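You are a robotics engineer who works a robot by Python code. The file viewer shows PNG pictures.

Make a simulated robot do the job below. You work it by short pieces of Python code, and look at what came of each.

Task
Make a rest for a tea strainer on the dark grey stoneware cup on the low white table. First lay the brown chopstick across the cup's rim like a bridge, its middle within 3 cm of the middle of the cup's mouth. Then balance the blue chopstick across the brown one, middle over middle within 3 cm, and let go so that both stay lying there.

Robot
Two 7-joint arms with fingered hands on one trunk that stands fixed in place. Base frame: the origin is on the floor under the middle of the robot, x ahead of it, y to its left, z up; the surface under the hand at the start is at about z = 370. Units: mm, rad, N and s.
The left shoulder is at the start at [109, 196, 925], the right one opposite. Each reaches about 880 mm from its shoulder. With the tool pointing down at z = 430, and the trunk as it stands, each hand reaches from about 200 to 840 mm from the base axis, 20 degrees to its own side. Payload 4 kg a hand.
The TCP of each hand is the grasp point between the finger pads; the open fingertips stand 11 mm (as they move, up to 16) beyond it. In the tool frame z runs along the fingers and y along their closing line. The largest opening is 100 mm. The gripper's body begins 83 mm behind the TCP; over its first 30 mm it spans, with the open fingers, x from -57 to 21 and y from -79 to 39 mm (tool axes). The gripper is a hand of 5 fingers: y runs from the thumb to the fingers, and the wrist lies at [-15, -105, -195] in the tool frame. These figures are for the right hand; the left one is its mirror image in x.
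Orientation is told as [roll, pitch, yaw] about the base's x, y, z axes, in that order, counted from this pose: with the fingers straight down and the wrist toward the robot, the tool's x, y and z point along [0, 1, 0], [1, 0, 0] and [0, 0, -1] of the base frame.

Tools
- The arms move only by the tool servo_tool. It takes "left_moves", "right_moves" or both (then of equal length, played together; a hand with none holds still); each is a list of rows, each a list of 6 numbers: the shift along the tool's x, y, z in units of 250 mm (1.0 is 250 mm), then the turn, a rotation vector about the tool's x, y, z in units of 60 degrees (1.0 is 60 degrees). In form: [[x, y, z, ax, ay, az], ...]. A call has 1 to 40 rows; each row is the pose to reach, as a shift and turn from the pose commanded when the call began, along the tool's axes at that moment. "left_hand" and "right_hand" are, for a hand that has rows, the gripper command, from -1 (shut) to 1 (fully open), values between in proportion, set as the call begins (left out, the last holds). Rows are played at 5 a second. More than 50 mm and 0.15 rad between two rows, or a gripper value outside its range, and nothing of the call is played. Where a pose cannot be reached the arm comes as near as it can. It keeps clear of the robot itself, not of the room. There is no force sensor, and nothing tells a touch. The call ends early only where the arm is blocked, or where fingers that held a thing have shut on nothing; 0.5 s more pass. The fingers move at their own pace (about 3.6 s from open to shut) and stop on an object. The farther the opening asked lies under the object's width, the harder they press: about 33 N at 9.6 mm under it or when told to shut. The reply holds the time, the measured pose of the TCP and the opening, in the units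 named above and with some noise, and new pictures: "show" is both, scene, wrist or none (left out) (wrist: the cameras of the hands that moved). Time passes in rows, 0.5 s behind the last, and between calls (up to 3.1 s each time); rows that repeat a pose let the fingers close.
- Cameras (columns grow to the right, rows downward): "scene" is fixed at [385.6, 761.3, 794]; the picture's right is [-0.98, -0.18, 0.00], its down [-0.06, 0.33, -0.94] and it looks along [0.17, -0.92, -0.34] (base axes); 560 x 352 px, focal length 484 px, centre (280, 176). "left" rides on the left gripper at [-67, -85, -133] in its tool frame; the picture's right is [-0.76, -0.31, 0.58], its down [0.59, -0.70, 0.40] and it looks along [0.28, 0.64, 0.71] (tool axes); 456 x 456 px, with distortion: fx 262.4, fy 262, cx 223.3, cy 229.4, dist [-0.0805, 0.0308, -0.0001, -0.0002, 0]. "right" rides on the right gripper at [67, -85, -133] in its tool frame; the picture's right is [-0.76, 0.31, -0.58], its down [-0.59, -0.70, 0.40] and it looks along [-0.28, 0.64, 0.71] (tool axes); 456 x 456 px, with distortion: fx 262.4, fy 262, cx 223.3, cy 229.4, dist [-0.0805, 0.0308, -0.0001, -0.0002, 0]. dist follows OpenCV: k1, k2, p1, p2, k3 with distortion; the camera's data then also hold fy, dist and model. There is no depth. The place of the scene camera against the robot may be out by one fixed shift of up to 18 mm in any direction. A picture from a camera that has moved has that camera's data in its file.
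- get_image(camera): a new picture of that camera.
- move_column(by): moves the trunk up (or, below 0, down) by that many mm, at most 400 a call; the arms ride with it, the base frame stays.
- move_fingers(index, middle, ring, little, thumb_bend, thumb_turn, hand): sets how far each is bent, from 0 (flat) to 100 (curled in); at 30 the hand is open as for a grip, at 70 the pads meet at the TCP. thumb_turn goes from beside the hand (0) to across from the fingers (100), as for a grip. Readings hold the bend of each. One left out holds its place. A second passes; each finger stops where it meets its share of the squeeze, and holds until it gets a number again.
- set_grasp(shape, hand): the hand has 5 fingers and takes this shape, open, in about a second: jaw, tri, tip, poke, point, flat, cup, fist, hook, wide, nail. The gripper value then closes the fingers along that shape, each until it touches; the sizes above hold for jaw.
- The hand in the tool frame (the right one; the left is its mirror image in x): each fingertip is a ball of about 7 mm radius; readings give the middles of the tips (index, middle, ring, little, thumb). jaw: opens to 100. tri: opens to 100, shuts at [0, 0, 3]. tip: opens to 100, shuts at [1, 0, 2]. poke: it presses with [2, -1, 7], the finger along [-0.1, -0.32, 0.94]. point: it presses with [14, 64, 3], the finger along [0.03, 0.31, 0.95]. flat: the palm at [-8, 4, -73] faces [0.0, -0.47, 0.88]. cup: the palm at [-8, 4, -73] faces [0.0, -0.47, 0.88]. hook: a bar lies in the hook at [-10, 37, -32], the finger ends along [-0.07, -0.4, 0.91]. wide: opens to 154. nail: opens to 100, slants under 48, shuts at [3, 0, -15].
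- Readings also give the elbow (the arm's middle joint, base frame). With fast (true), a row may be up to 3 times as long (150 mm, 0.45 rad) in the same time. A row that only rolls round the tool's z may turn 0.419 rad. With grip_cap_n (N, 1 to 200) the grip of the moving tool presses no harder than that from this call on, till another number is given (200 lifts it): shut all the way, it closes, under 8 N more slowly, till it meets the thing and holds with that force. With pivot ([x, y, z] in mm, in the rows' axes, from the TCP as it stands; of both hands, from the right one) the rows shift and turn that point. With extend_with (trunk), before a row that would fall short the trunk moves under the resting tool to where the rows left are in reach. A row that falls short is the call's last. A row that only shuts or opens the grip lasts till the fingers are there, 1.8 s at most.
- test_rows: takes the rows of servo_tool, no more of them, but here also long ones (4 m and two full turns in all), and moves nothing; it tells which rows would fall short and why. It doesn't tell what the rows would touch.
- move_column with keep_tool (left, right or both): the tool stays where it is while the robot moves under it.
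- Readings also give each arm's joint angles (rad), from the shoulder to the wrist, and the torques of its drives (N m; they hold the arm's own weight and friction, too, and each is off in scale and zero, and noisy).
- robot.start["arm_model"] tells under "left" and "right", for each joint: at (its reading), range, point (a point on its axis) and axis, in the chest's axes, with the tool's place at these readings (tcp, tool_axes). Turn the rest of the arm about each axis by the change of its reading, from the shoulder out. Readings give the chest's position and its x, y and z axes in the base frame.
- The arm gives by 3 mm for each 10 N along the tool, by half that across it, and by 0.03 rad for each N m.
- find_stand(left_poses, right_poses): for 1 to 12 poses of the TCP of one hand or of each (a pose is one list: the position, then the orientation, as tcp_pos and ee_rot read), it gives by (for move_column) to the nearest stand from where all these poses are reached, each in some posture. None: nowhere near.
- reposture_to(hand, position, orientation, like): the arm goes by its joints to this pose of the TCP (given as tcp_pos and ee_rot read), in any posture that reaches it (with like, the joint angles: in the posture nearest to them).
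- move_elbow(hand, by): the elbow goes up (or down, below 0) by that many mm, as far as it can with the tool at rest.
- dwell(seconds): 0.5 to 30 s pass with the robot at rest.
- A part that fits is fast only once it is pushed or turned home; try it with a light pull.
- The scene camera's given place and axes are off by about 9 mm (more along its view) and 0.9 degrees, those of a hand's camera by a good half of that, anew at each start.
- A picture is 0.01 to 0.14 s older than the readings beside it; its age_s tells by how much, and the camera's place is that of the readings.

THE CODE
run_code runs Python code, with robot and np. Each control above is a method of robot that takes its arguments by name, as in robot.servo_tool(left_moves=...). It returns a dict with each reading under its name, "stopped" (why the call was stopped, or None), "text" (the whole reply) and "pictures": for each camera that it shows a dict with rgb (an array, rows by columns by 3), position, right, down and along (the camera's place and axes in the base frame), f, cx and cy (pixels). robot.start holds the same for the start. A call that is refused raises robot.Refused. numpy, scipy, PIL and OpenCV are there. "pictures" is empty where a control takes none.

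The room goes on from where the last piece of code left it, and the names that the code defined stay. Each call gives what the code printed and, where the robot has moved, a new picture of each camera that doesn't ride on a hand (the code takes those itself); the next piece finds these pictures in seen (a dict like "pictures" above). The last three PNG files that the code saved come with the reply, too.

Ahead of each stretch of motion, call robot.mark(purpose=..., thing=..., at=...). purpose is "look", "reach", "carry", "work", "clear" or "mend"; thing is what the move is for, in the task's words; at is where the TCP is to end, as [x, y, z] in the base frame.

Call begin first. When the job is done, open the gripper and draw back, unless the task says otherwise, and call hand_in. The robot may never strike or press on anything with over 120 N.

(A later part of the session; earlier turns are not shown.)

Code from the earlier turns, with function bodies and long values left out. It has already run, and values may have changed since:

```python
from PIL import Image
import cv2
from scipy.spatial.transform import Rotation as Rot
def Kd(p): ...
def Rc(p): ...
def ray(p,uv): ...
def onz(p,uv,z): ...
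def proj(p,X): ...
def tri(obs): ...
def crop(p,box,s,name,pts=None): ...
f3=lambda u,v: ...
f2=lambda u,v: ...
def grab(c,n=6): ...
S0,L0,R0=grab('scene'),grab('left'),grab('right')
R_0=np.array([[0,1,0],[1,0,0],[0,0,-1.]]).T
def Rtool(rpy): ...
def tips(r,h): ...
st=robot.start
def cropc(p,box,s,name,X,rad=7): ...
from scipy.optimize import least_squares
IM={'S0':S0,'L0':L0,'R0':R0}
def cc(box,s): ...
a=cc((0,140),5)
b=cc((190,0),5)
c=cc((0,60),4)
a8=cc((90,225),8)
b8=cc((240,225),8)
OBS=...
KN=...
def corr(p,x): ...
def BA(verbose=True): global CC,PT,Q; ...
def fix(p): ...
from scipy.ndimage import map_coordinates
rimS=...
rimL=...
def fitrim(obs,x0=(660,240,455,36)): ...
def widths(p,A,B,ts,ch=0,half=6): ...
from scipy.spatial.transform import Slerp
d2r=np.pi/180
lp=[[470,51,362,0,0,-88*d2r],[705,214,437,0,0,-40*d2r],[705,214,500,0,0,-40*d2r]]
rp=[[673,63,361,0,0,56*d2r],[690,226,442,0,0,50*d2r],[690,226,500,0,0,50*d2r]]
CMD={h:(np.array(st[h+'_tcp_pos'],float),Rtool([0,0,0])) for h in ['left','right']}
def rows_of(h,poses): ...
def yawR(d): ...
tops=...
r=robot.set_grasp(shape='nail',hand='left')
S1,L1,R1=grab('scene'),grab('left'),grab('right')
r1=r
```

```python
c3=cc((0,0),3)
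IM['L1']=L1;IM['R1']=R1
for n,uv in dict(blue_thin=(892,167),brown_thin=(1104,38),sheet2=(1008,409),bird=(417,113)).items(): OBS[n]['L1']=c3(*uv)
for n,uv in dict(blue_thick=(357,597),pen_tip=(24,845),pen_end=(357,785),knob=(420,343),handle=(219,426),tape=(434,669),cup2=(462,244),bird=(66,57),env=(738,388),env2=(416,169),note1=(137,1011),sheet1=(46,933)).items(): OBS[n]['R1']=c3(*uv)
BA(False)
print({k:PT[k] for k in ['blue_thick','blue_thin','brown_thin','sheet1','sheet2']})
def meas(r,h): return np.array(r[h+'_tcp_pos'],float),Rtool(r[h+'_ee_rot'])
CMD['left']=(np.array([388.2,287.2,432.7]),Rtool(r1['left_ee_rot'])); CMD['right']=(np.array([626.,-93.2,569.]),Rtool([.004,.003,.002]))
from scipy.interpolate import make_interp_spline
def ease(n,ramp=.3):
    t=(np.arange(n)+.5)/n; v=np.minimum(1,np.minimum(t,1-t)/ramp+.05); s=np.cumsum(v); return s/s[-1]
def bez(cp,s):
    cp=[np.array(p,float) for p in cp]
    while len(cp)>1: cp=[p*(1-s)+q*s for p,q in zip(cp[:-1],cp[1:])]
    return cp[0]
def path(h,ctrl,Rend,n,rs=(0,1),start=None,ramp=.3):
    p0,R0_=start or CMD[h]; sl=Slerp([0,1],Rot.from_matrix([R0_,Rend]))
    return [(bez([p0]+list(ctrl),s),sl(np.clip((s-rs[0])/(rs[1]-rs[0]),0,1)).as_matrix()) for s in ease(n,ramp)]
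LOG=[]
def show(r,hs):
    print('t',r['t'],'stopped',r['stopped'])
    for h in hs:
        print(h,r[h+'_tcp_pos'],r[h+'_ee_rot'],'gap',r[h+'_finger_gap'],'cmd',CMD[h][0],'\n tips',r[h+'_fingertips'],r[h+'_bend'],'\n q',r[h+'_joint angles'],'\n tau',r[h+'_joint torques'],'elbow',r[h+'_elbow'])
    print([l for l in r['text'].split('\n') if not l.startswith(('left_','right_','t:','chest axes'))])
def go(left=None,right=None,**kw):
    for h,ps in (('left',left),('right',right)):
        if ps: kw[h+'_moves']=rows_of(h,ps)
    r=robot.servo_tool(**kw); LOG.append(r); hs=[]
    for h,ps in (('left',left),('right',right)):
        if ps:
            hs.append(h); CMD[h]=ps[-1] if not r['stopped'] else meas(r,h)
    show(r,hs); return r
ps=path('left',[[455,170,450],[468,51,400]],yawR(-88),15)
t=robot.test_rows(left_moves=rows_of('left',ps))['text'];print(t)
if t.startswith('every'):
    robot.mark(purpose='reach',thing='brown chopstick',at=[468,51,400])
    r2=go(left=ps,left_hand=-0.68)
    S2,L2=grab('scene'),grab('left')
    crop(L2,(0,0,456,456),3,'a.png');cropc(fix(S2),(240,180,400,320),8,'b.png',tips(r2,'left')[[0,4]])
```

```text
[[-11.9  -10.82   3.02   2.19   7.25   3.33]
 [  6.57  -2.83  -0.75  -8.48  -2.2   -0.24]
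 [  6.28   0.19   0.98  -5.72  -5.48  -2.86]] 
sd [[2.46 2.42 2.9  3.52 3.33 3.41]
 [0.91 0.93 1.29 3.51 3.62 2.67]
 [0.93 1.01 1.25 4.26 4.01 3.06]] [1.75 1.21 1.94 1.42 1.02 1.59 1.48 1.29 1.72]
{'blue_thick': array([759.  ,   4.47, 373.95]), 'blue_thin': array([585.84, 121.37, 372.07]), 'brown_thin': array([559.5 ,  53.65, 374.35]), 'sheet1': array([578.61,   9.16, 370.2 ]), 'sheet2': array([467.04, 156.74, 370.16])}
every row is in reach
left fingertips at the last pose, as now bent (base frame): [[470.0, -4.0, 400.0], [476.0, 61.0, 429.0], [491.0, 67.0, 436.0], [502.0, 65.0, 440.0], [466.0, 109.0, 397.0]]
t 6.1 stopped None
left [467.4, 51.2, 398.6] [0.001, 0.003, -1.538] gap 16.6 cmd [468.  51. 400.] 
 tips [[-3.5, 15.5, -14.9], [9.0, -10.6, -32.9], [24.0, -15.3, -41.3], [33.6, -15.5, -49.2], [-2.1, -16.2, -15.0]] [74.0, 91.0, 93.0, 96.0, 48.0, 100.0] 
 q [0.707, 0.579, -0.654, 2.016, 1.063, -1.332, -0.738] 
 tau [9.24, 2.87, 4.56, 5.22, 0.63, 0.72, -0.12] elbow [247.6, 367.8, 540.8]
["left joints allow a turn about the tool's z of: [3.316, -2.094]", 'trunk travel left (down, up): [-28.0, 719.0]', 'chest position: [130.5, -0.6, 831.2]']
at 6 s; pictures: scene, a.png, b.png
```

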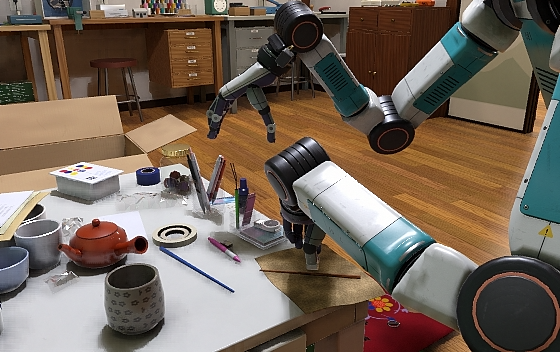

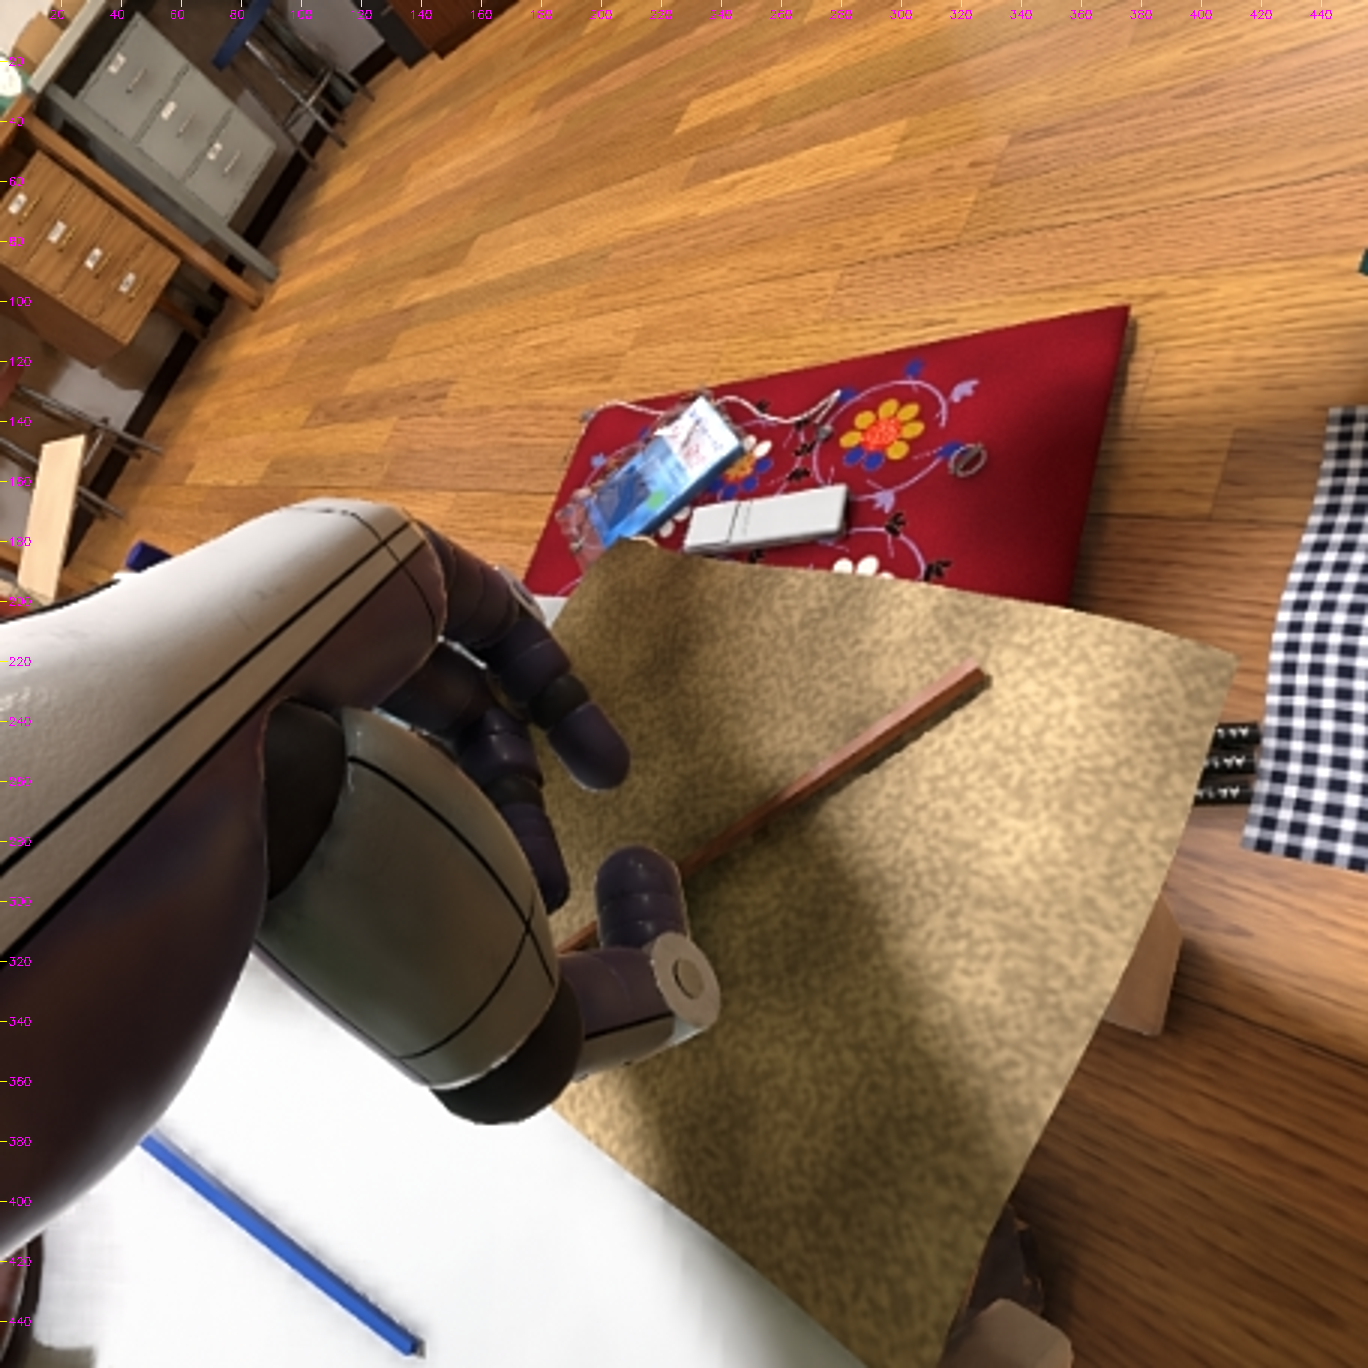

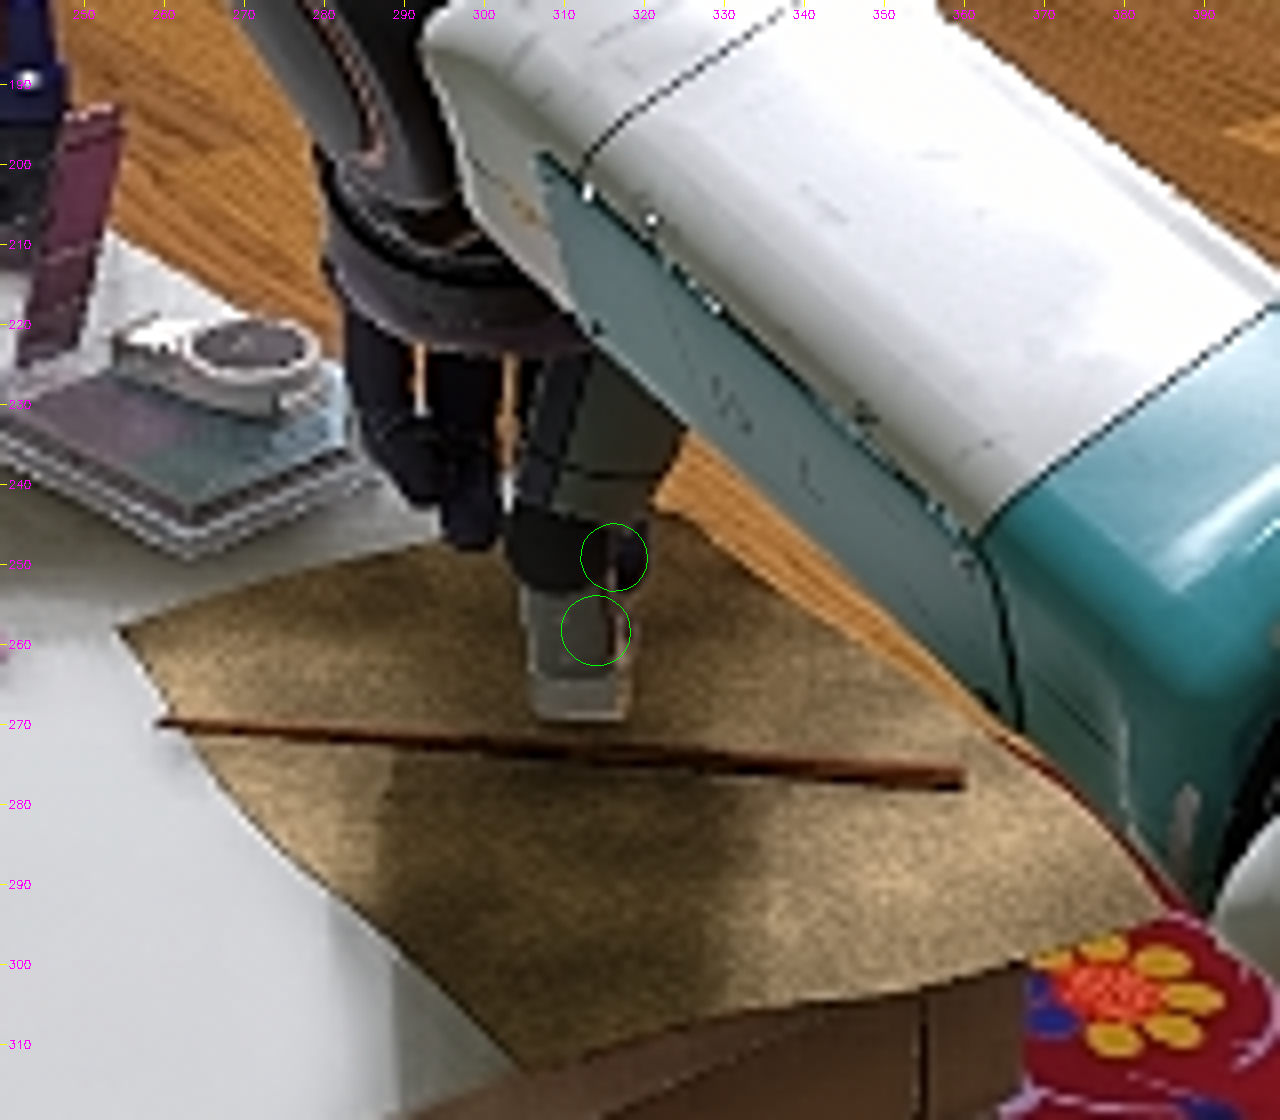

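```python
crop(L2,(170,190,420,330),6,'a.png');crop(L2,(30,360,170,456),10,'b.png');crop(S0,(340,260,480,352),10,'c.png')
```

```text
at 6 s; pictures: a.png, b.png, c.png
```

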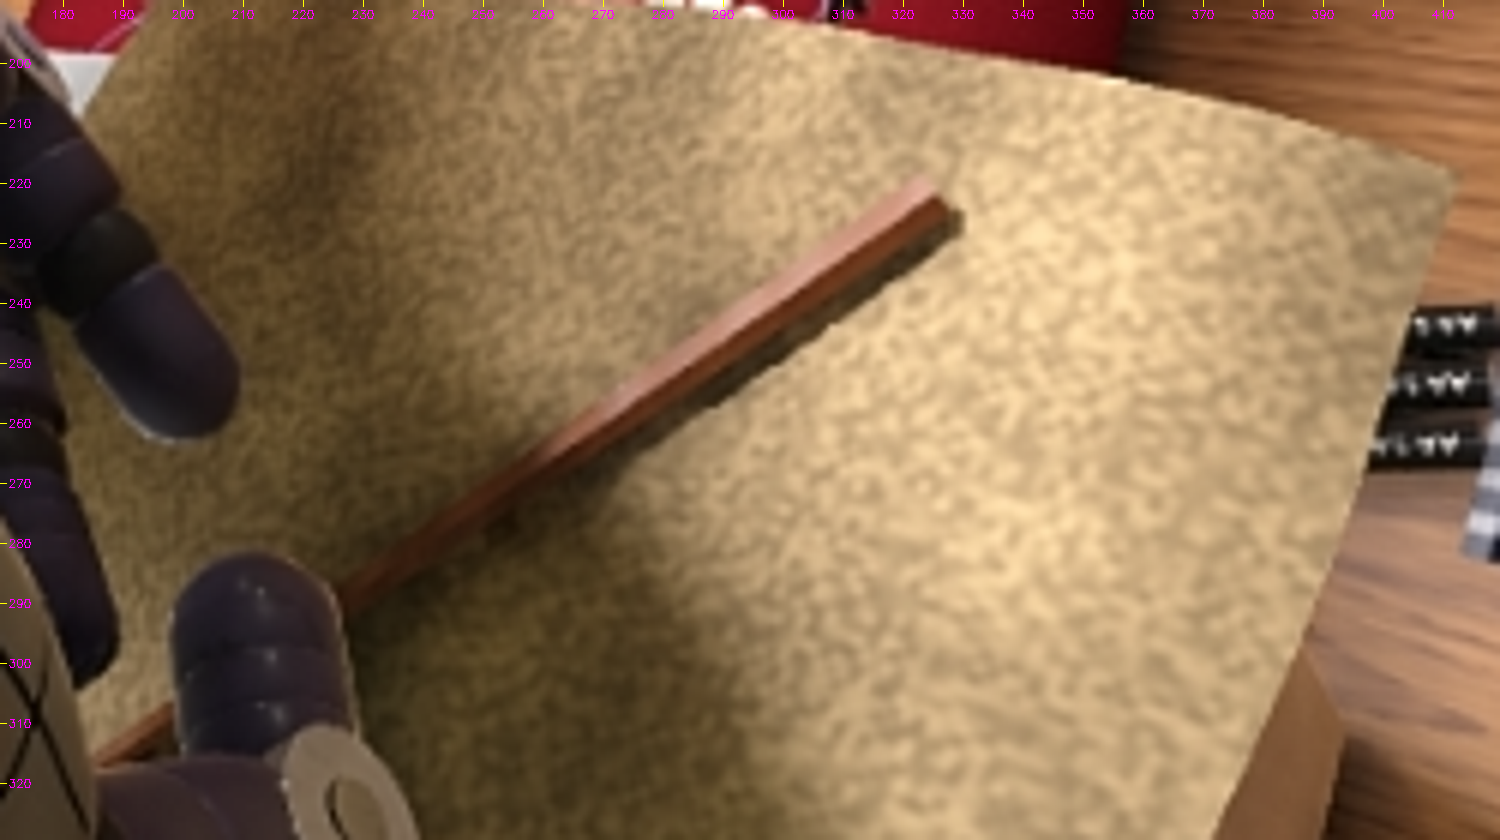

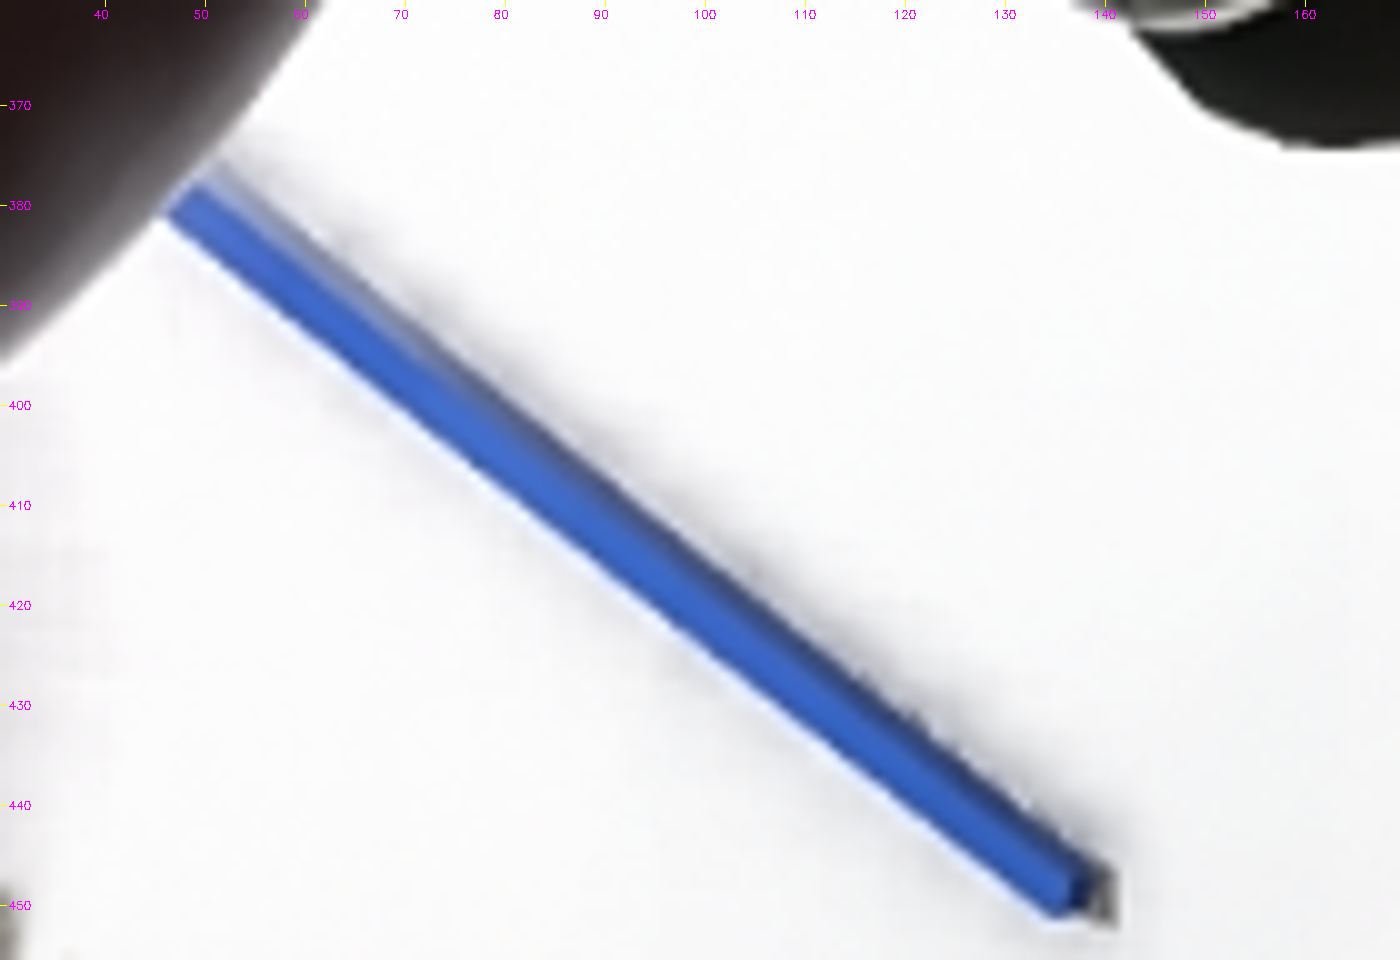

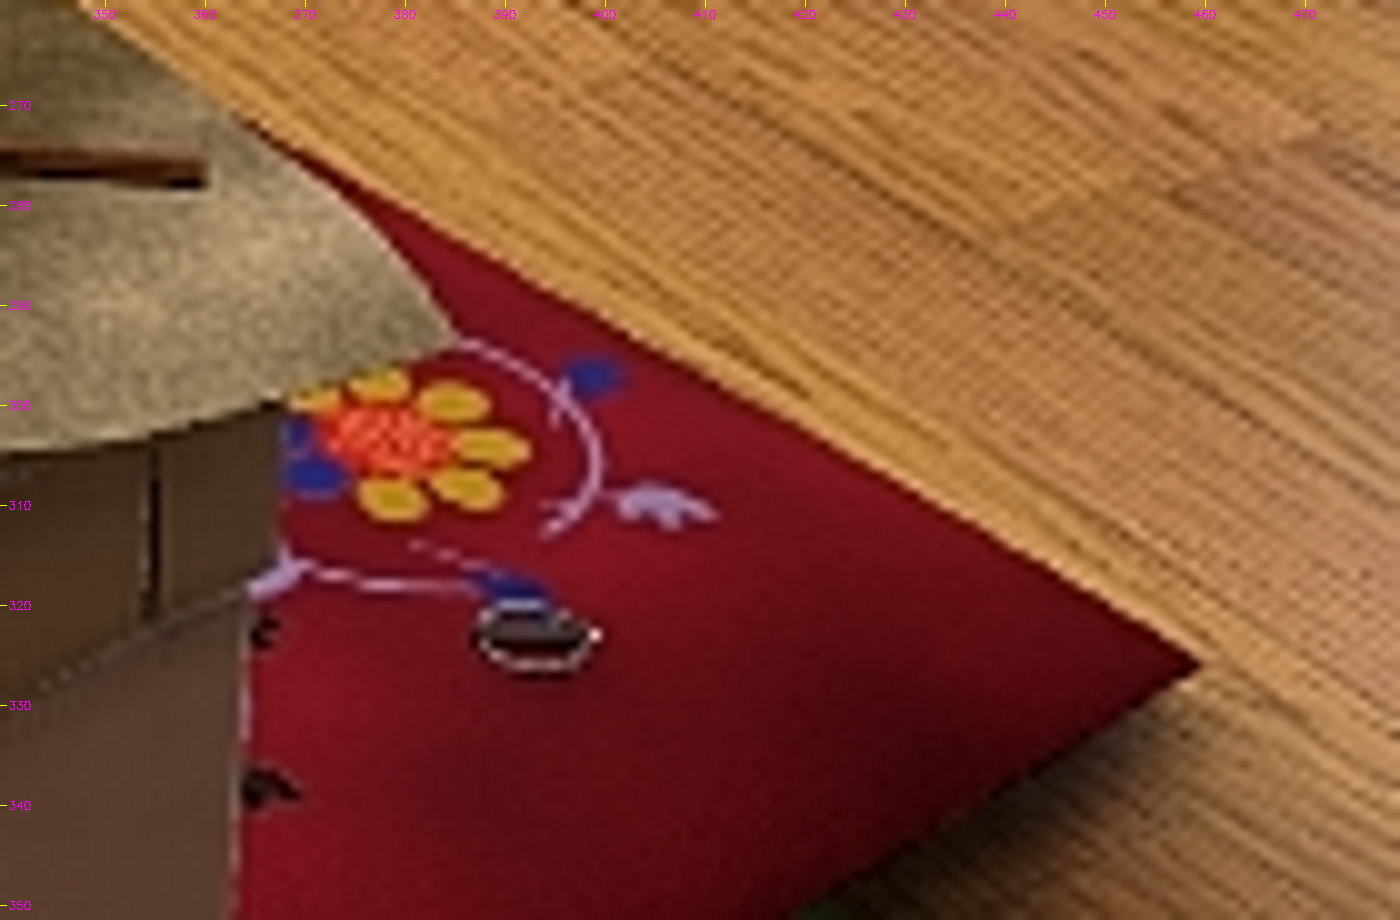

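```python
IM['L2']=L2
e=cc((170,190),6);f=cc((30,360),10);g=cc((340,260),10);h5=cc((190,20),5)
OBS['blue_thin']['L2']=f(1078,890)
OBS['brown_thick']={'S0':g(208,171),'L2':e(936,194)}
OBS['sheet3']={'S0':g(462,344),'L2':e(1462,175)}
OBS['cush']={'S0':g(1208,663),'L2':c3(1130,305)}
OBS['flower']={'S0':g(385,441),'L2':c3(882,434)}
OBS['bud']={'S0':g(594,375),'L2':c3(914,369)}
OBS['bud2']={'S0':g(660,505),'L2':c3(964,389)}
OBS['lab1']={'S0':f3(569,101),'L2':c3(17,204)}
OBS['lab2']={'S0':f3(573,143),'L2':c3(57,232)}
OBS['lab3']={'S0':f3(576,184),'L2':c3(93,258)}
OBS['lab4']={'S0':f3(579,225),'L2':c3(127,283)}
OBS['lab5']={'S0':h5(325,247),'L2':c3(215,152)}
t2=tips(r2,'left')
KN+=[('L2',t2[0],e(178,377),1.5),('L2',t2[4],e(253,632),1.8)]
BA()
def ortho(p,x0,y0,z,half=12,step=.5):
    gx,gy=np.meshgrid(np.arange(-half,half+.01,step)+x0,np.arange(-half,half+.01,step)+y0)
    uv=proj(p,np.c_[gx.ravel(),gy.ravel(),np.full(gx.size,z)])
    return map_coordinates(p['f32'].mean(2),[uv[:,1],uv[:,0]],order=1,cval=np.nan).reshape(gx.shape)
def hp(a): return cv2.GaussianBlur(a,(0,0),1.2)-cv2.GaussianBlur(a,(0,0),6)
for x0,y0 in [(470,75),(490,80),(450,80),(470,100),(450,110),(470,125),(430,110),(500,90)]:
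    o=[]
    for other in ['L1','L0']:
        best=[]
        for z in np.arange(366,380,.25):
            A=hp(ortho(Q['L2'],x0,y0,z,10));B=hp(ortho(Q[other],x0,y0,z,10))
            if np.isnan(B).any(): continue
            best.append((round(float(np.corrcoef(A.ravel(),B.ravel())[0,1]),2),float(z)))
        o.append(max(best) if best else None)
    print(x0,y0,o)
```

```text
blue_thick [758.77   4.01 375.6 ] {'S0': [-0.1, 0.0], 'L0': [0.2, -0.1], 'R0': [-0.1, 0.1], 'R1': [-0.1, -0.1]}
blue_thin [586.25 120.51 372.79] {'S0': [-0.2, 0.1], 'L0': [0.2, -0.0], 'L1': [0.1, -0.3], 'L2': [0.1, 0.2]}
brown_thin [559.84  52.91 375.36] {'S0': [-0.1, 0.2], 'L0': [0.0, 0.3], 'L1': [0.0, -0.3]}
pen_tip [597.55  31.74 375.73] {'S0': [-0.6, -0.1], 'L0': [-0.1, -0.0], 'R0': [0.1, 0.2], 'R1': [-0.2, 0.2]}
pen_end [681.33 -46.77 376.6 ] {'S0': [0.5, 0.1], 'L0': [0.0, 0.1], 'R0': [0.2, -0.1], 'R1': [-0.0, -0.3]}
knob [850.66  53.69 442.04] {'S0': [0.1, 0.1], 'L0': [0.4, 0.1], 'R0': [0.2, -0.2], 'R1': [-0.1, -0.3]}
handle [754.84  83.48 422.87] {'S0': [-0.1, -0.1], 'L0': [0.3, 0.1], 'R0': [0.1, 0.2], 'R1': [-0.1, -0.3]}
spout [875.12 125.58 429.57] {'S0': [-0.0, 0.1], 'L0': [0.3, -0.2], 'R0': [-0.1, -0.2]}
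sheet1 [578.92   8.37 371.24] {'S0': [-0.1, 0.1], 'L0': [0.5, 0.0], 'R1': [-0.1, -0.4]}
sheet2 [467.31 156.17 370.66] {'S0': [0.3, 0.3], 'L0': [-0.2, -0.0], 'L1': [0.1, -0.2]}
tape [747.17 -44.98 383.2 ] {'S0': [1.2, -0.1], 'L0': [-0.8, 0.4], 'R0': [-0.0, -0.0], 'R1': [0.7, 0.0]}
cup2 [943.49  82.35 436.7 ] {'S0': [0.2, 0.1], 'L0': [-0.2, 0.2], 'R0': [0.1, 0.2], 'R1': [0.1, -0.2]}
paper1 [ 878.1  -153.66  372.89] {'S0': [-0.1, -0.1], 'R0': [-0.1, 0.1]}
glue [ 646.88 -186.47  449.3 ] {'S0': [0.0, 0.0], 'R0': [0.0, -0.0]}
note1 [570.05 -32.02 382.4 ] {'S0': [-0.2, -0.5], 'L0': [-0.6, 0.3], 'R0': [-0.8, 0.1], 'R1': [0.9, 0.6]}
bird [881.74 258.93 410.94] {'L0': [0.3, 0.2], 'R0': [-0.1, -0.1], 'L1': [-0.2, -0.0], 'R1': [0.1, -0.0]}
env [1041.54  -92.45  430.21] {'S0': [-0.0, -0.1], 'R0': [0.2, -0.1], 'R1': [-0.3, 0.2]}
env2 [968.1  128.31 434.29] {'L0': [-0.8, -0.5], 'R0': [-0.1, -0.6], 'R1': [-0.2, 1.5]}
brown_thick [389.69  46.29 375.83] {'S0': [0.1, 0.0], 'L2': [-0.0, 0.0]}
sheet3 [347.93  69.16 362.25] {'S0': [0.4, -0.1], 'L2': [-0.1, 0.1]}
cush [ 124.02 -361.08   11.35] {'S0': [-0.3, 0.3], 'L2': [0.1, -0.3]}
flower [ 334.06 -390.63   35.39] {'S0': [0.0, -0.0], 'L2': [-0.0, 0.0]}
bud [ 277.35 -433.14   34.33] {'S0': [-0.3, 0.1], 'L2': [0.1, -0.2]}
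bud2 [ 262.52 -373.21   35.69] {'S0': [0.1, -0.0], 'L2': [-0.0, 0.1]}
lab1 [ 1605.29 -2516.39   614.3 ] {'S0': [0.1, -0.1], 'L2': [-0.0, 0.2]}
lab2 [ 1599.65 -2508.37   522.11] {'S0': [0.1, -0.1], 'L2': [0.0, 0.1]}
lab3 [ 1592.27 -2490.72   432.31] {'S0': [0.1, -0.1], 'L2': [0.0, 0.1]}
lab4 [ 1581.8  -2464.28   342.9 ] {'S0': [0.0, -0.0], 'L2': [0.0, 0.1]}
lab5 [ 1241.69 -2881.75   335.66] {'S0': [-0.1, 0.1], 'L2': [0.0, -0.1]}
S0 [-0.03 -0.92]; S0 [-0.41 -0.  ]; S0 [-0.25 -0.28]; S0 [-0.72  0.46]; L0 [1.   0.16]; L0 [ 0.9  -0.35]; L0 [ 1.12 -0.58]; L0 [-0.39  0.18]; R0 [-0.5   0.29]; R0 [-1.07 -0.35]; R0 [-0.37  0.15]; R0 [ 1.36 -0.3 ]; L2 [-1.2  -0.66]; L2 [-2.03  0.19]; 
 [[-10.25  -9.17   5.26   4.82   5.44   6.03]
 [  5.6   -2.56  -1.2   -7.01   0.93  -2.95]
 [  6.08   0.61   0.68  -3.3   -3.28  -4.34]] 
sd [[1.67 1.79 2.37 2.45 2.15 2.26]
 [0.64 0.61 0.78 2.16 2.76 1.74]
 [0.9  0.92 1.22 3.41 3.6  2.72]] [1.51 1.1  1.62 1.26 0.68 1.3  1.3  1.11 1.5 ]
470 75 [(0.29, 374.25), (0.27, 366.0)]
490 80 [(0.09, 372.25), (0.08, 367.5)]
450 80 [None, None]
470 100 [(0.93, 371.25), (0.73, 373.5)]
450 110 [(0.89, 372.5), (0.71, 375.75)]
470 125 [(0.94, 372.0), (0.66, 372.75)]
430 110 [(0.61, 372.25), (0.61, 376.0)]
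500 90 [(0.46, 371.75), (0.41, 372.25)]
at 6 s; pictures: none, as the robot has not moved
```

```python
for i in range(4):
    p=robot.get_image(camera='left')['pictures']['left'];print(p['position'],np.round(p['along']*1000,1))
for p,r,h in [(L0,st,'left'),(L1,r1,'left'),(L2,r2,'left'),(R0,st,'right'),(R1,r1,'right'),(R1,r2,'right')]:
    t,Rm=meas(r,h);print(h,Rm.T@(p['position']-t),np.round((Rm.T@Rc(p)).T.ravel()*1000))
print(r2['text'])
```

```text
[397.7 135.  532.5] [ 303.8 -630.5 -714.3]
[397.7 135.  532.5] [ 303.8 -630.5 -714.3]
[397.7 135.  532.5] [ 303.8 -630.5 -714.3]
[397.7 135.  532.5] [ 303.8 -630.5 -714.3]
left [ -65.19  -85.87 -134.58] [-758. -306.  576.  588. -702.  401.  281.  643.  713.]
left [ -65.67  -86.46 -133.15] [-759. -305.  576.  587. -703.  401.  283.  642.  713.]
left [ -66.78  -86.44 -133.71] [-757. -307.  576.  589. -702.  400.  282.  642.  713.]
right [  66.72  -85.24 -134.88] [-756.  305. -579. -588. -704.  398. -286.  642.  712.]
right [  68.01  -87.61 -134.88] [-756.  306. -578. -590. -702.  399. -284.  643.  711.]
right [  67.    -85.6  -133.29] [-756.  306. -578. -590. -702.  399. -284.  643.  711.]
t: 6.1
left_tcp_pos: [467.4, 51.2, 398.6]
left_ee_rot: [0.001, 0.003, -1.538]
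left_finger_gap: 16.6
left_shape: nail
left_bend: [74.0, 91.0, 93.0, 96.0, 48.0, 100.0]
left_fingertips: [[-3.5, 15.5, -14.9], [9.0, -10.6, -32.9], [24.0, -15.3, -41.3], [33.6, -15.5, -49.2], [-2.1, -16.2, -15.0]]
left_joint angles: [0.707, 0.579, -0.654, 2.016, 1.063, -1.332, -0.738]
left_joint torques: [9.24, 2.87, 4.56, 5.22, 0.63, 0.72, -0.12]
left_elbow: [247.6, 367.8, 540.8]
right_tcp_pos: [624.5, -92.5, 569.6]
right_ee_rot: [0.004, 0.004, 0.002]
right_finger_gap: 99.9
right_shape: jaw
right_bend: [30.0, 30.0, 30.0, 30.0, 30.0, 98.0]
right_fingertips: [[5.7, 54.5, 0.2], [-10.4, 57.5, 3.8], [-28.2, 56.9, -0.1], [-42.5, 53.0, -20.9], [-0.5, -57.5, 3.3]]
right_joint angles: [1.021, 0.29, -0.503, 2.084, 0.232, -1.869, 0.604]
right_joint torques: [10.69, 0.39, 5.77, 2.65, -0.29, 0.72, 0.01]
right_elbow: [351.2, -282.7, 558.8]
left joints allow a turn about the tool's z of: [3.316, -2.094]
trunk travel left (down, up): [-28.0, 719.0]
chest position: [130.5, -0.6, 831.2]
chest axes: [[0.9011, 0.0001, -0.4335], [-0.0002, 1.0, -0.0001], [0.4335, 0.0001, 0.9011]]
at 6 s; pictures: none, as the robot has not moved
```

```python
def ortho3(M):
    U,_,Vt=np.linalg.svd(M);return U@Vt
CT={'left':(np.array([-66.6,-85.4,-133.4]),ortho3(np.array([[-.757,-.306,.577],[.5887,-.7025,.3995],[.2833,.6425,.7122]]).T)),
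    'right':(np.array([66.6,-85.4,-133.4]),ortho3(np.array([[-.757,.306,-.577],[-.5887,-.7025,.3995],[-.2833,.6425,.7122]]).T))}
def tcp_of(p):
    o,M=CT[p['cam']];Rm=ortho3(Rc(p))@M.T;return p['position']-Rm@o,Rm
def rpy(Rm): return Rot.from_matrix(Rm@R_0.T).as_euler('xyz')/d2r
def sync(p):
    t,Rm=tcp_of(p);print('tcp by camera',t,rpy(Rm),'was',CMD[p['cam']][0],rpy(CMD[p['cam']][1]));CMD[p['cam']]=(t,Rm)
sync(L2)
robot.mark(purpose='reach',thing='brown chopstick',at=[469,49.4,363.6])
r3=go(left=path('left',[[469,49.4,385],[469,49.4,368],[469,49.4,363.6]],yawR(-87.8),6))
S3,L3=grab('scene'),grab('left');print(tcp_of(L3)[0],rpy(tcp_of(L3)[1]))
crop(L3,(160,160,360,340),6,'a.png');crop(S3,(240,220,400,320),8,'b.png')
```

```text
tcp by camera [467.02  52.24 398.82] [  0.01   0.19 -88.15] was [468.  51. 400.] [  0.   0. -88.]
t 7.7 stopped None
left [470.6, 47.6, 364.4] [0.0, 0.002, -1.529] gap 16.1 cmd [469.   49.4 363.6] 
 tips [[-3.5, 15.5, -14.9], [9.0, -10.6, -32.9], [24.0, -15.3, -41.3], [33.6, -15.5, -49.2], [-2.1, -16.2, -15.0]] [74.0, 91.0, 93.0, 96.0, 48.0, 100.0] 
 q [0.682, 0.555, -0.679, 1.929, 1.035, -1.264, -0.798] 
 tau [8.82, 2.9, 3.92, 4.98, 0.47, 0.51, -0.04] elbow [242.2, 360.6, 532.9]
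["left joints allow a turn about the tool's z of: [3.491, -1.745]", 'trunk travel left (down, up): [-28.0, 719.0]', 'chest position: [130.4, -0.7, 831.2]']
[470.57  48.1  363.16] [  0.05   0.2  -87.63]
at 8 s; pictures: scene, a.png, b.png
```

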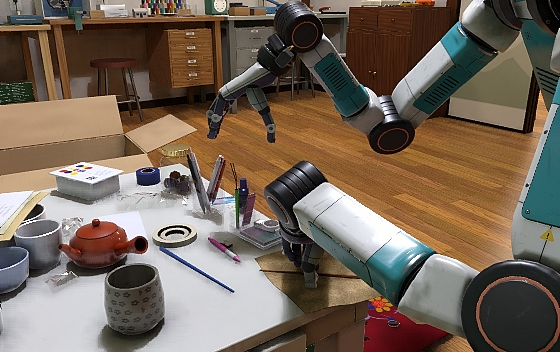

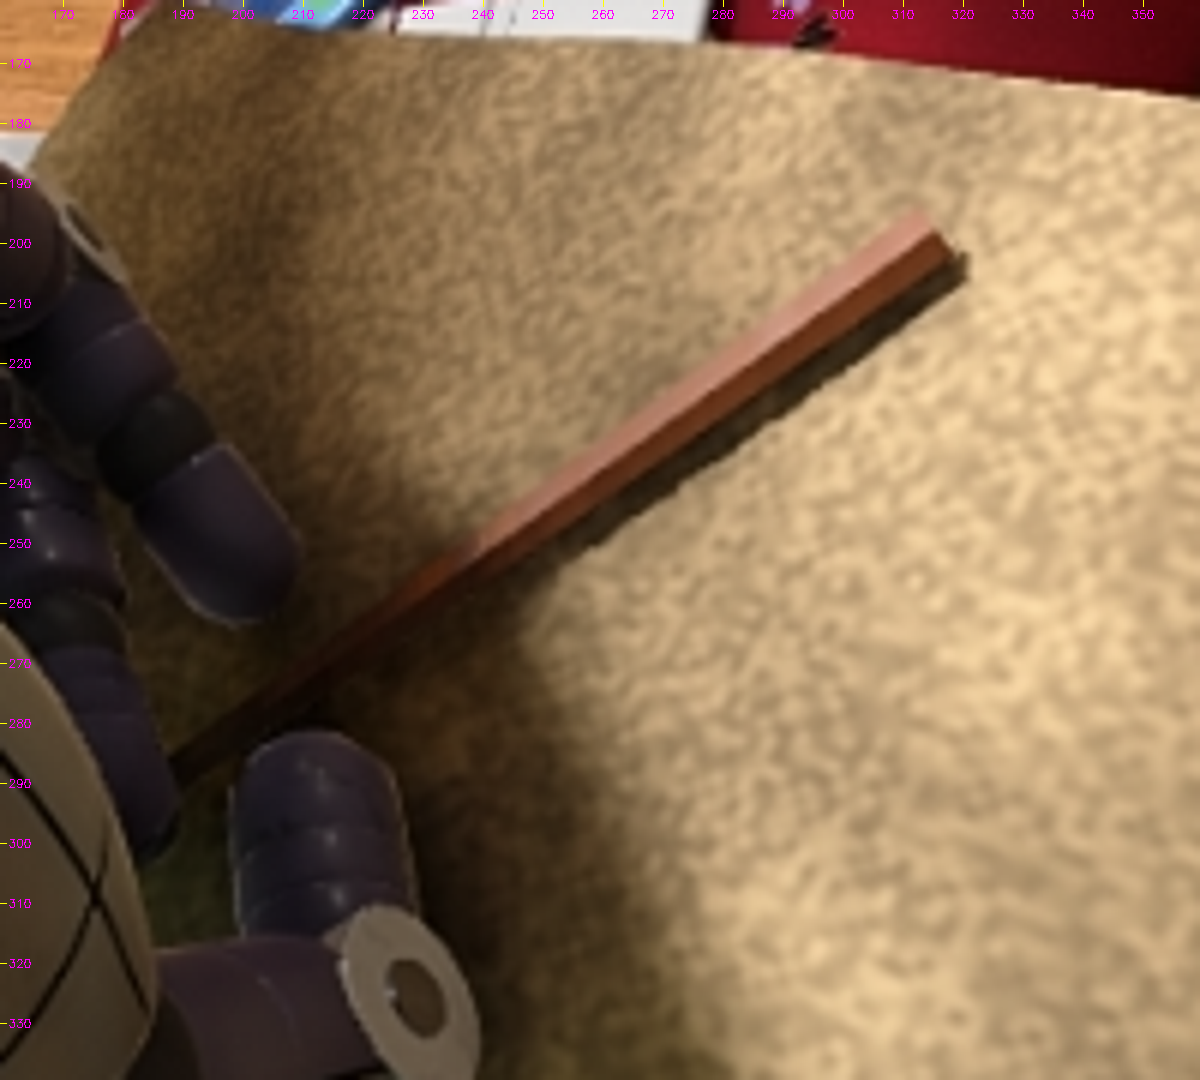

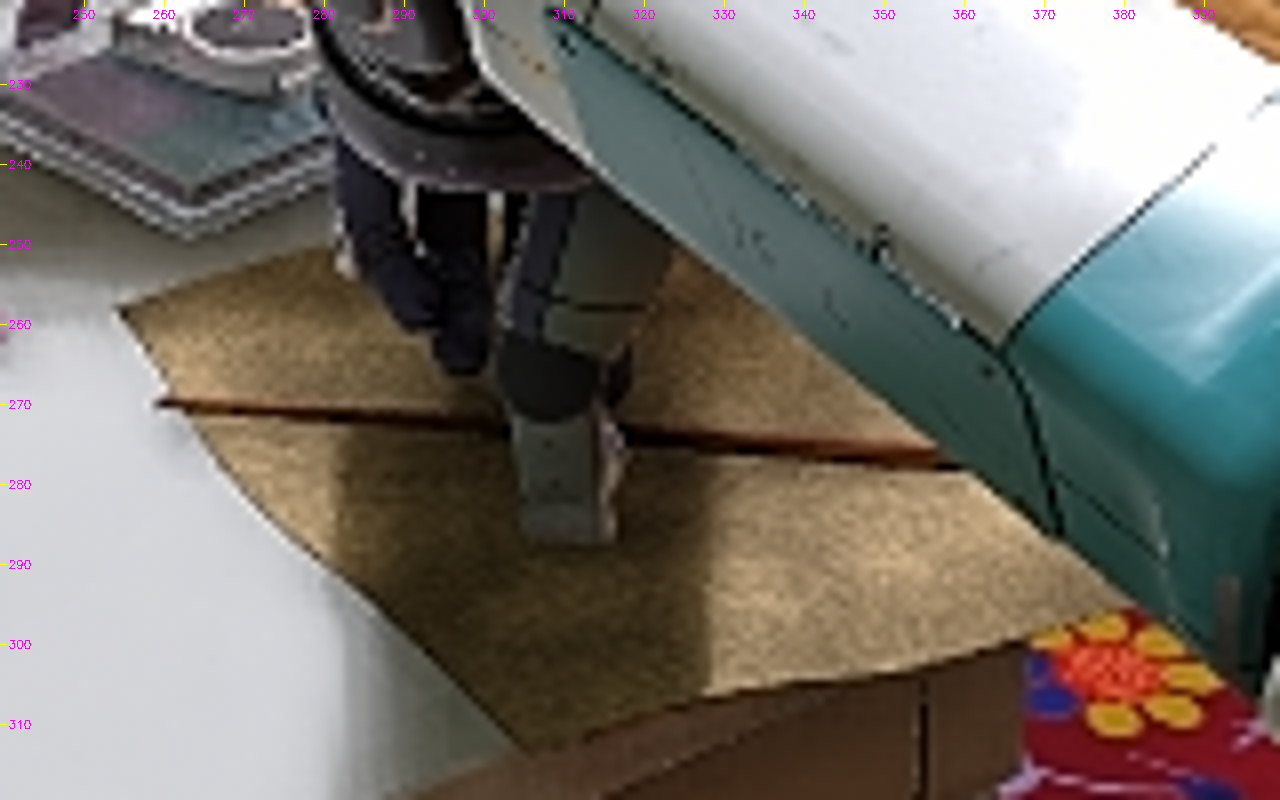

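```python
q2,q3=fix(L2),fix(L3)
print(tri([(q2,e(936,194)),(q3,cc((160,160),6)(933,229))]))
for x0,y0 in [(450,25),(445,10),(430,25),(410,25),(440,70),(420,70),(450,80),(440,100),(450,120),(460,-10)]:
    best=[]
    for z in np.arange(364,382,.25):
        A=hp(np.log(ortho(q2,x0,y0,z,9)+3));B=hp(np.log(ortho(q3,x0,y0,z,9)+3))
        best.append((round(float(np.corrcoef(A.ravel(),B.ravel())[0,1]),3),float(z)))
    print(x0,y0,max(best))
def bright(p,gam=.55):
    q=dict(p);q['rgb']=(255*(p['f32']/255)**gam).astype(np.uint8);return q
crop(bright(L2),(170,220,260,345),8,'a.png');crop(bright(L3),(170,220,260,345),8,'b.png')
Image.fromarray(np.hstack([np.array(Image.open('a.png')),np.array(Image.open('b.png'))])).save('a.png')
import os;os.remove('b.png')
```

```text
(array([390.03,  45.34, 374.26]), [0.5, 0.5])
450 25 (0.809, 370.25)
445 10 (0.806, 368.0)
430 25 (0.707, 368.0)
410 25 (0.715, 367.0)
440 70 (0.508, 381.75)
420 70 (0.61, 370.5)
450 80 (0.547, 365.25)
440 100 (0.736, 381.75)
450 120 (0.832, 376.75)
460 -10 (0.753, 367.25)
at 8 s; pictures: a.png
```

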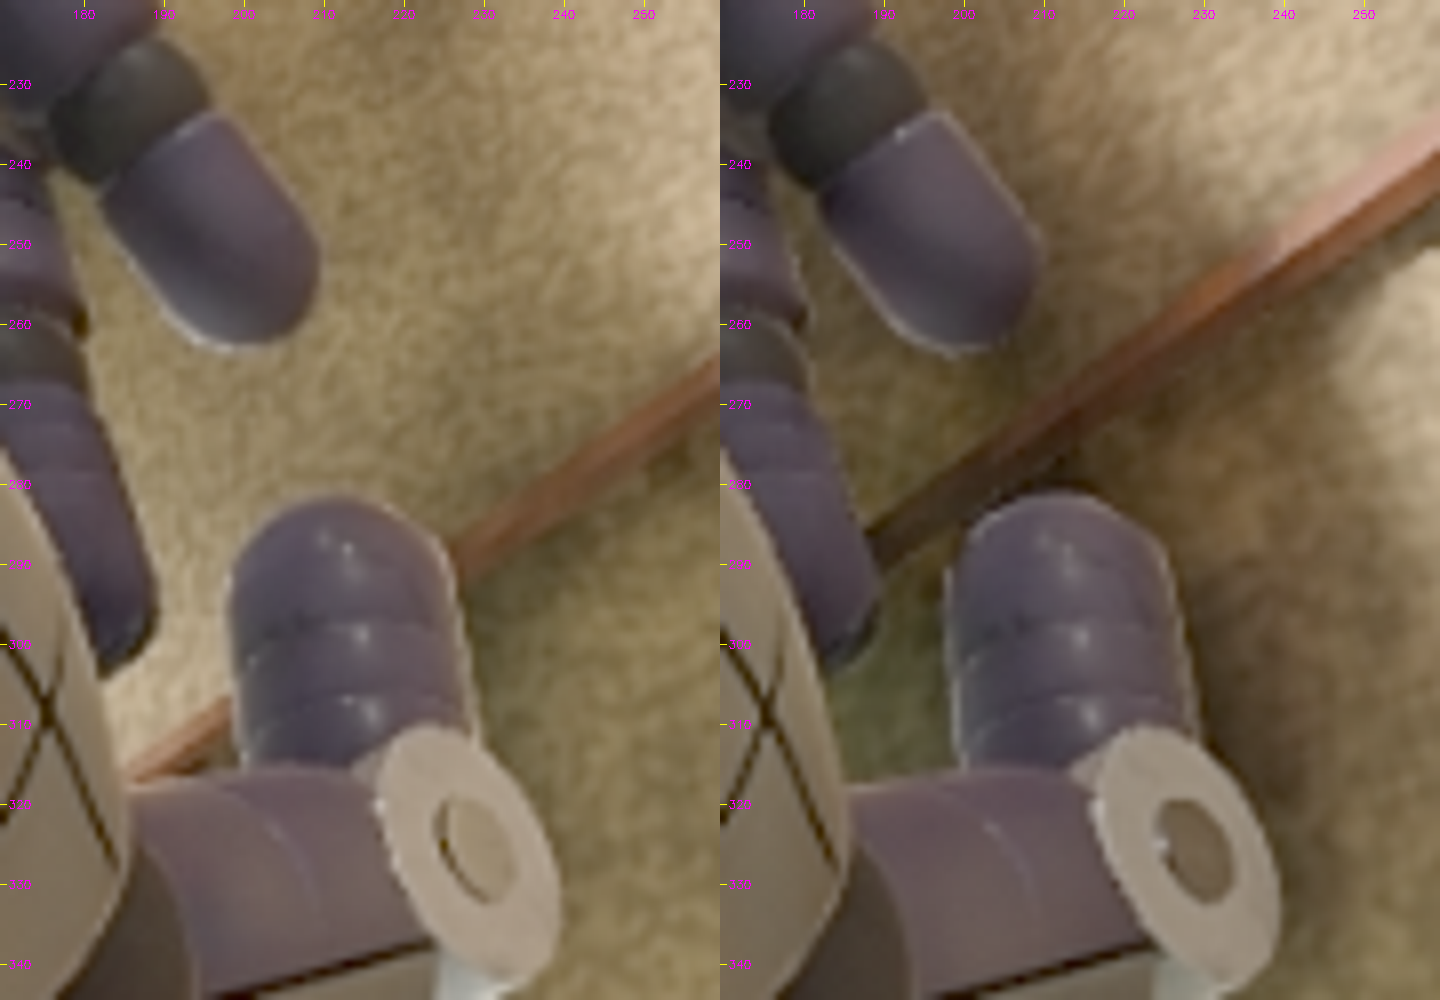

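```python
CMD['left']=(np.array([470.4,48.0,363.8]),yawR(-87.7))
def rel(h,d,n=1,dR=None):
    p,Rm=CMD[h];return path(h,[p+np.array(d,float)],Rm if dR is None else dR@Rm,n)
r4=go(left=rel('left',[0,0.8,-1.5]))
L4=grab('left');print(tcp_of(L4)[0],rpy(tcp_of(L4)[1]))
def pair(ps,box,s,name,gam=.55):
    o=[]
    for p in ps: crop(bright(p,gam),box,s,name);o.append(np.array(Image.open(name)))
    Image.fromarray(np.hstack(o)).save(name)
pair([L3,L4],(170,220,260,345),8,'a.png')
```

```text
t 8.2 stopped None
left [470.5, 48.0, 364.4] [0.0, 0.001, -1.531] gap 16.5 cmd [470.4  48.8 362.3] 
 tips [[-3.5, 15.5, -14.9], [9.0, -10.6, -32.9], [24.0, -15.3, -41.3], [33.6, -15.5, -49.2], [-2.1, -16.2, -15.0]] [74.0, 91.0, 93.0, 96.0, 48.0, 100.0] 
 q [0.681, 0.557, -0.679, 1.929, 1.037, -1.262, -0.801] 
 tau [8.43, 3.32, 3.75, 3.87, 0.11, 0.32, -0.14] elbow [242.2, 360.6, 532.9]
["left joints allow a turn about the tool's z of: [3.491, -1.745]", 'trunk travel left (down, up): [-28.0, 719.0]', 'chest position: [130.3, -0.7, 831.2]']
[471.51  49.23 364.12] [  0.06   0.16 -87.62]
at 8 s; pictures: scene, a.png
```

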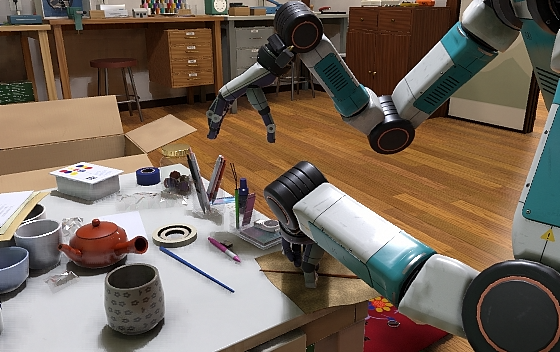

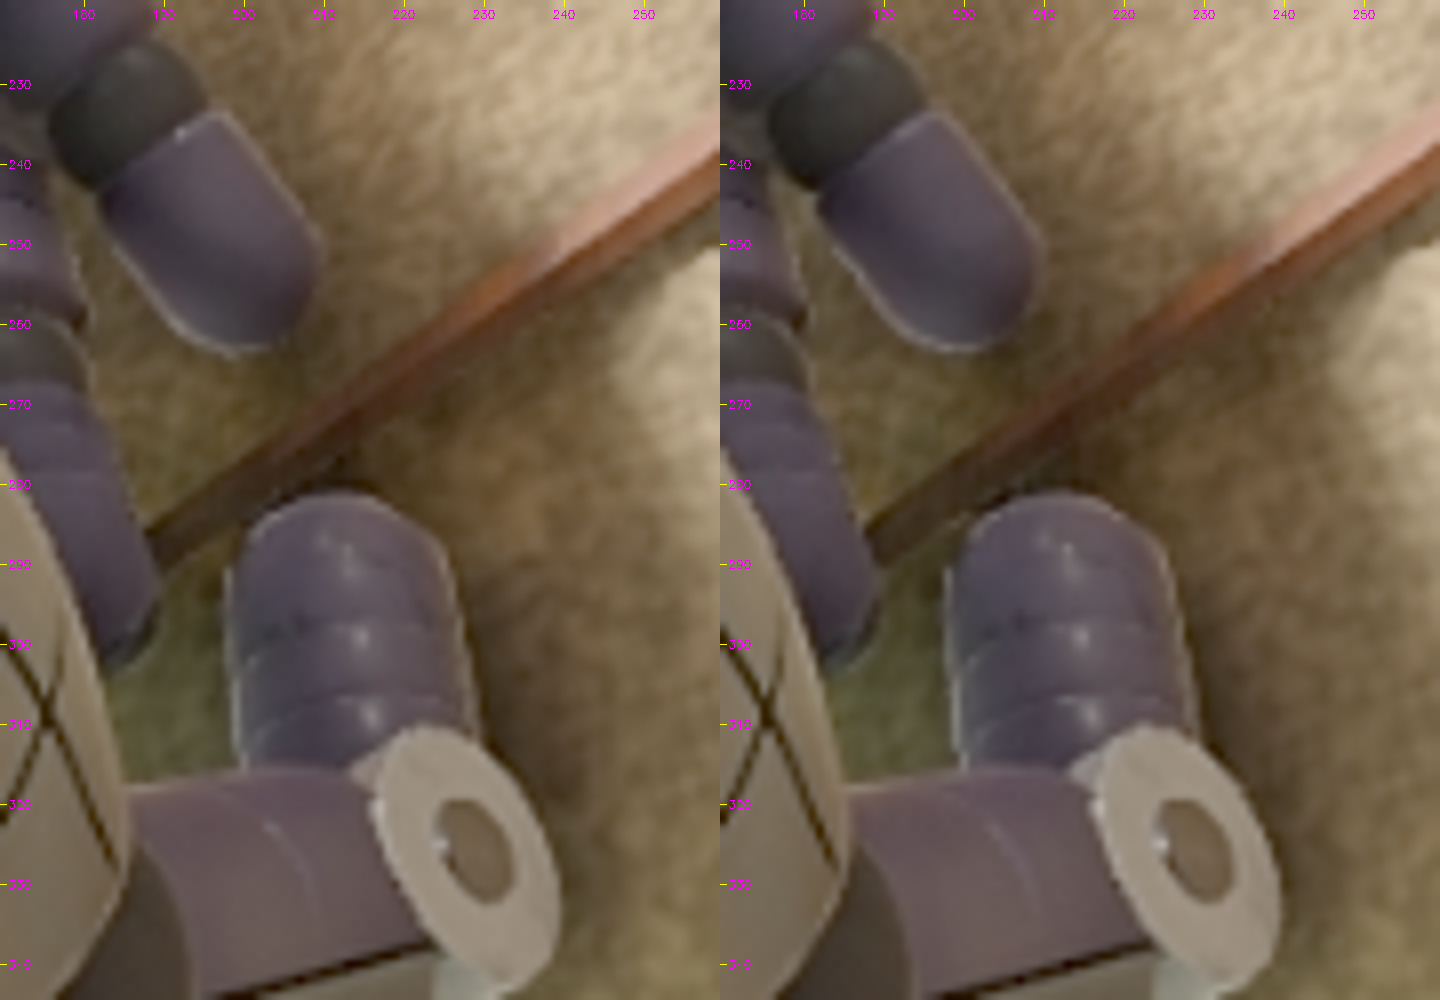

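```python
r5=go(left=[CMD['left']],left_hand=-1,grip_cap_n=5)
S5,L5=grab('scene'),grab('left');print(tcp_of(L5)[0],rpy(tcp_of(L5)[1]))
pair([L4,L5],(170,190,330,345),5,'a.png');crop(S5,(240,220,400,320),8,'b.png')
```

```text
t 9.7 stopped None
left [471.1, 48.5, 362.6] [0.0, 0.003, -1.528] gap 0.1 cmd [470.4  48.8 362.3] 
 tips [[-5.3, 5.6, -17.3], [9.5, -14.0, -37.1], [22.0, -18.5, -46.0], [32.1, -16.6, -53.6], [-2.0, -8.9, -15.9]] [79.0, 94.0, 96.0, 99.0, 48.0, 100.0] 
 q [0.682, 0.557, -0.679, 1.927, 1.035, -1.262, -0.801] 
 tau [8.8, 2.65, 3.54, 4.31, 0.38, 0.51, -0.11] elbow [242.2, 360.6, 532.9]
["left joints allow a turn about the tool's z of: [3.491, -1.745]", 'trunk travel left (down, up): [-28.0, 719.0]', 'chest position: [130.3, -0.6, 831.2]']
[471.12  49.48 363.14] [  0.06   0.22 -87.67]
at 10 s; pictures: scene, a.png, b.png
```

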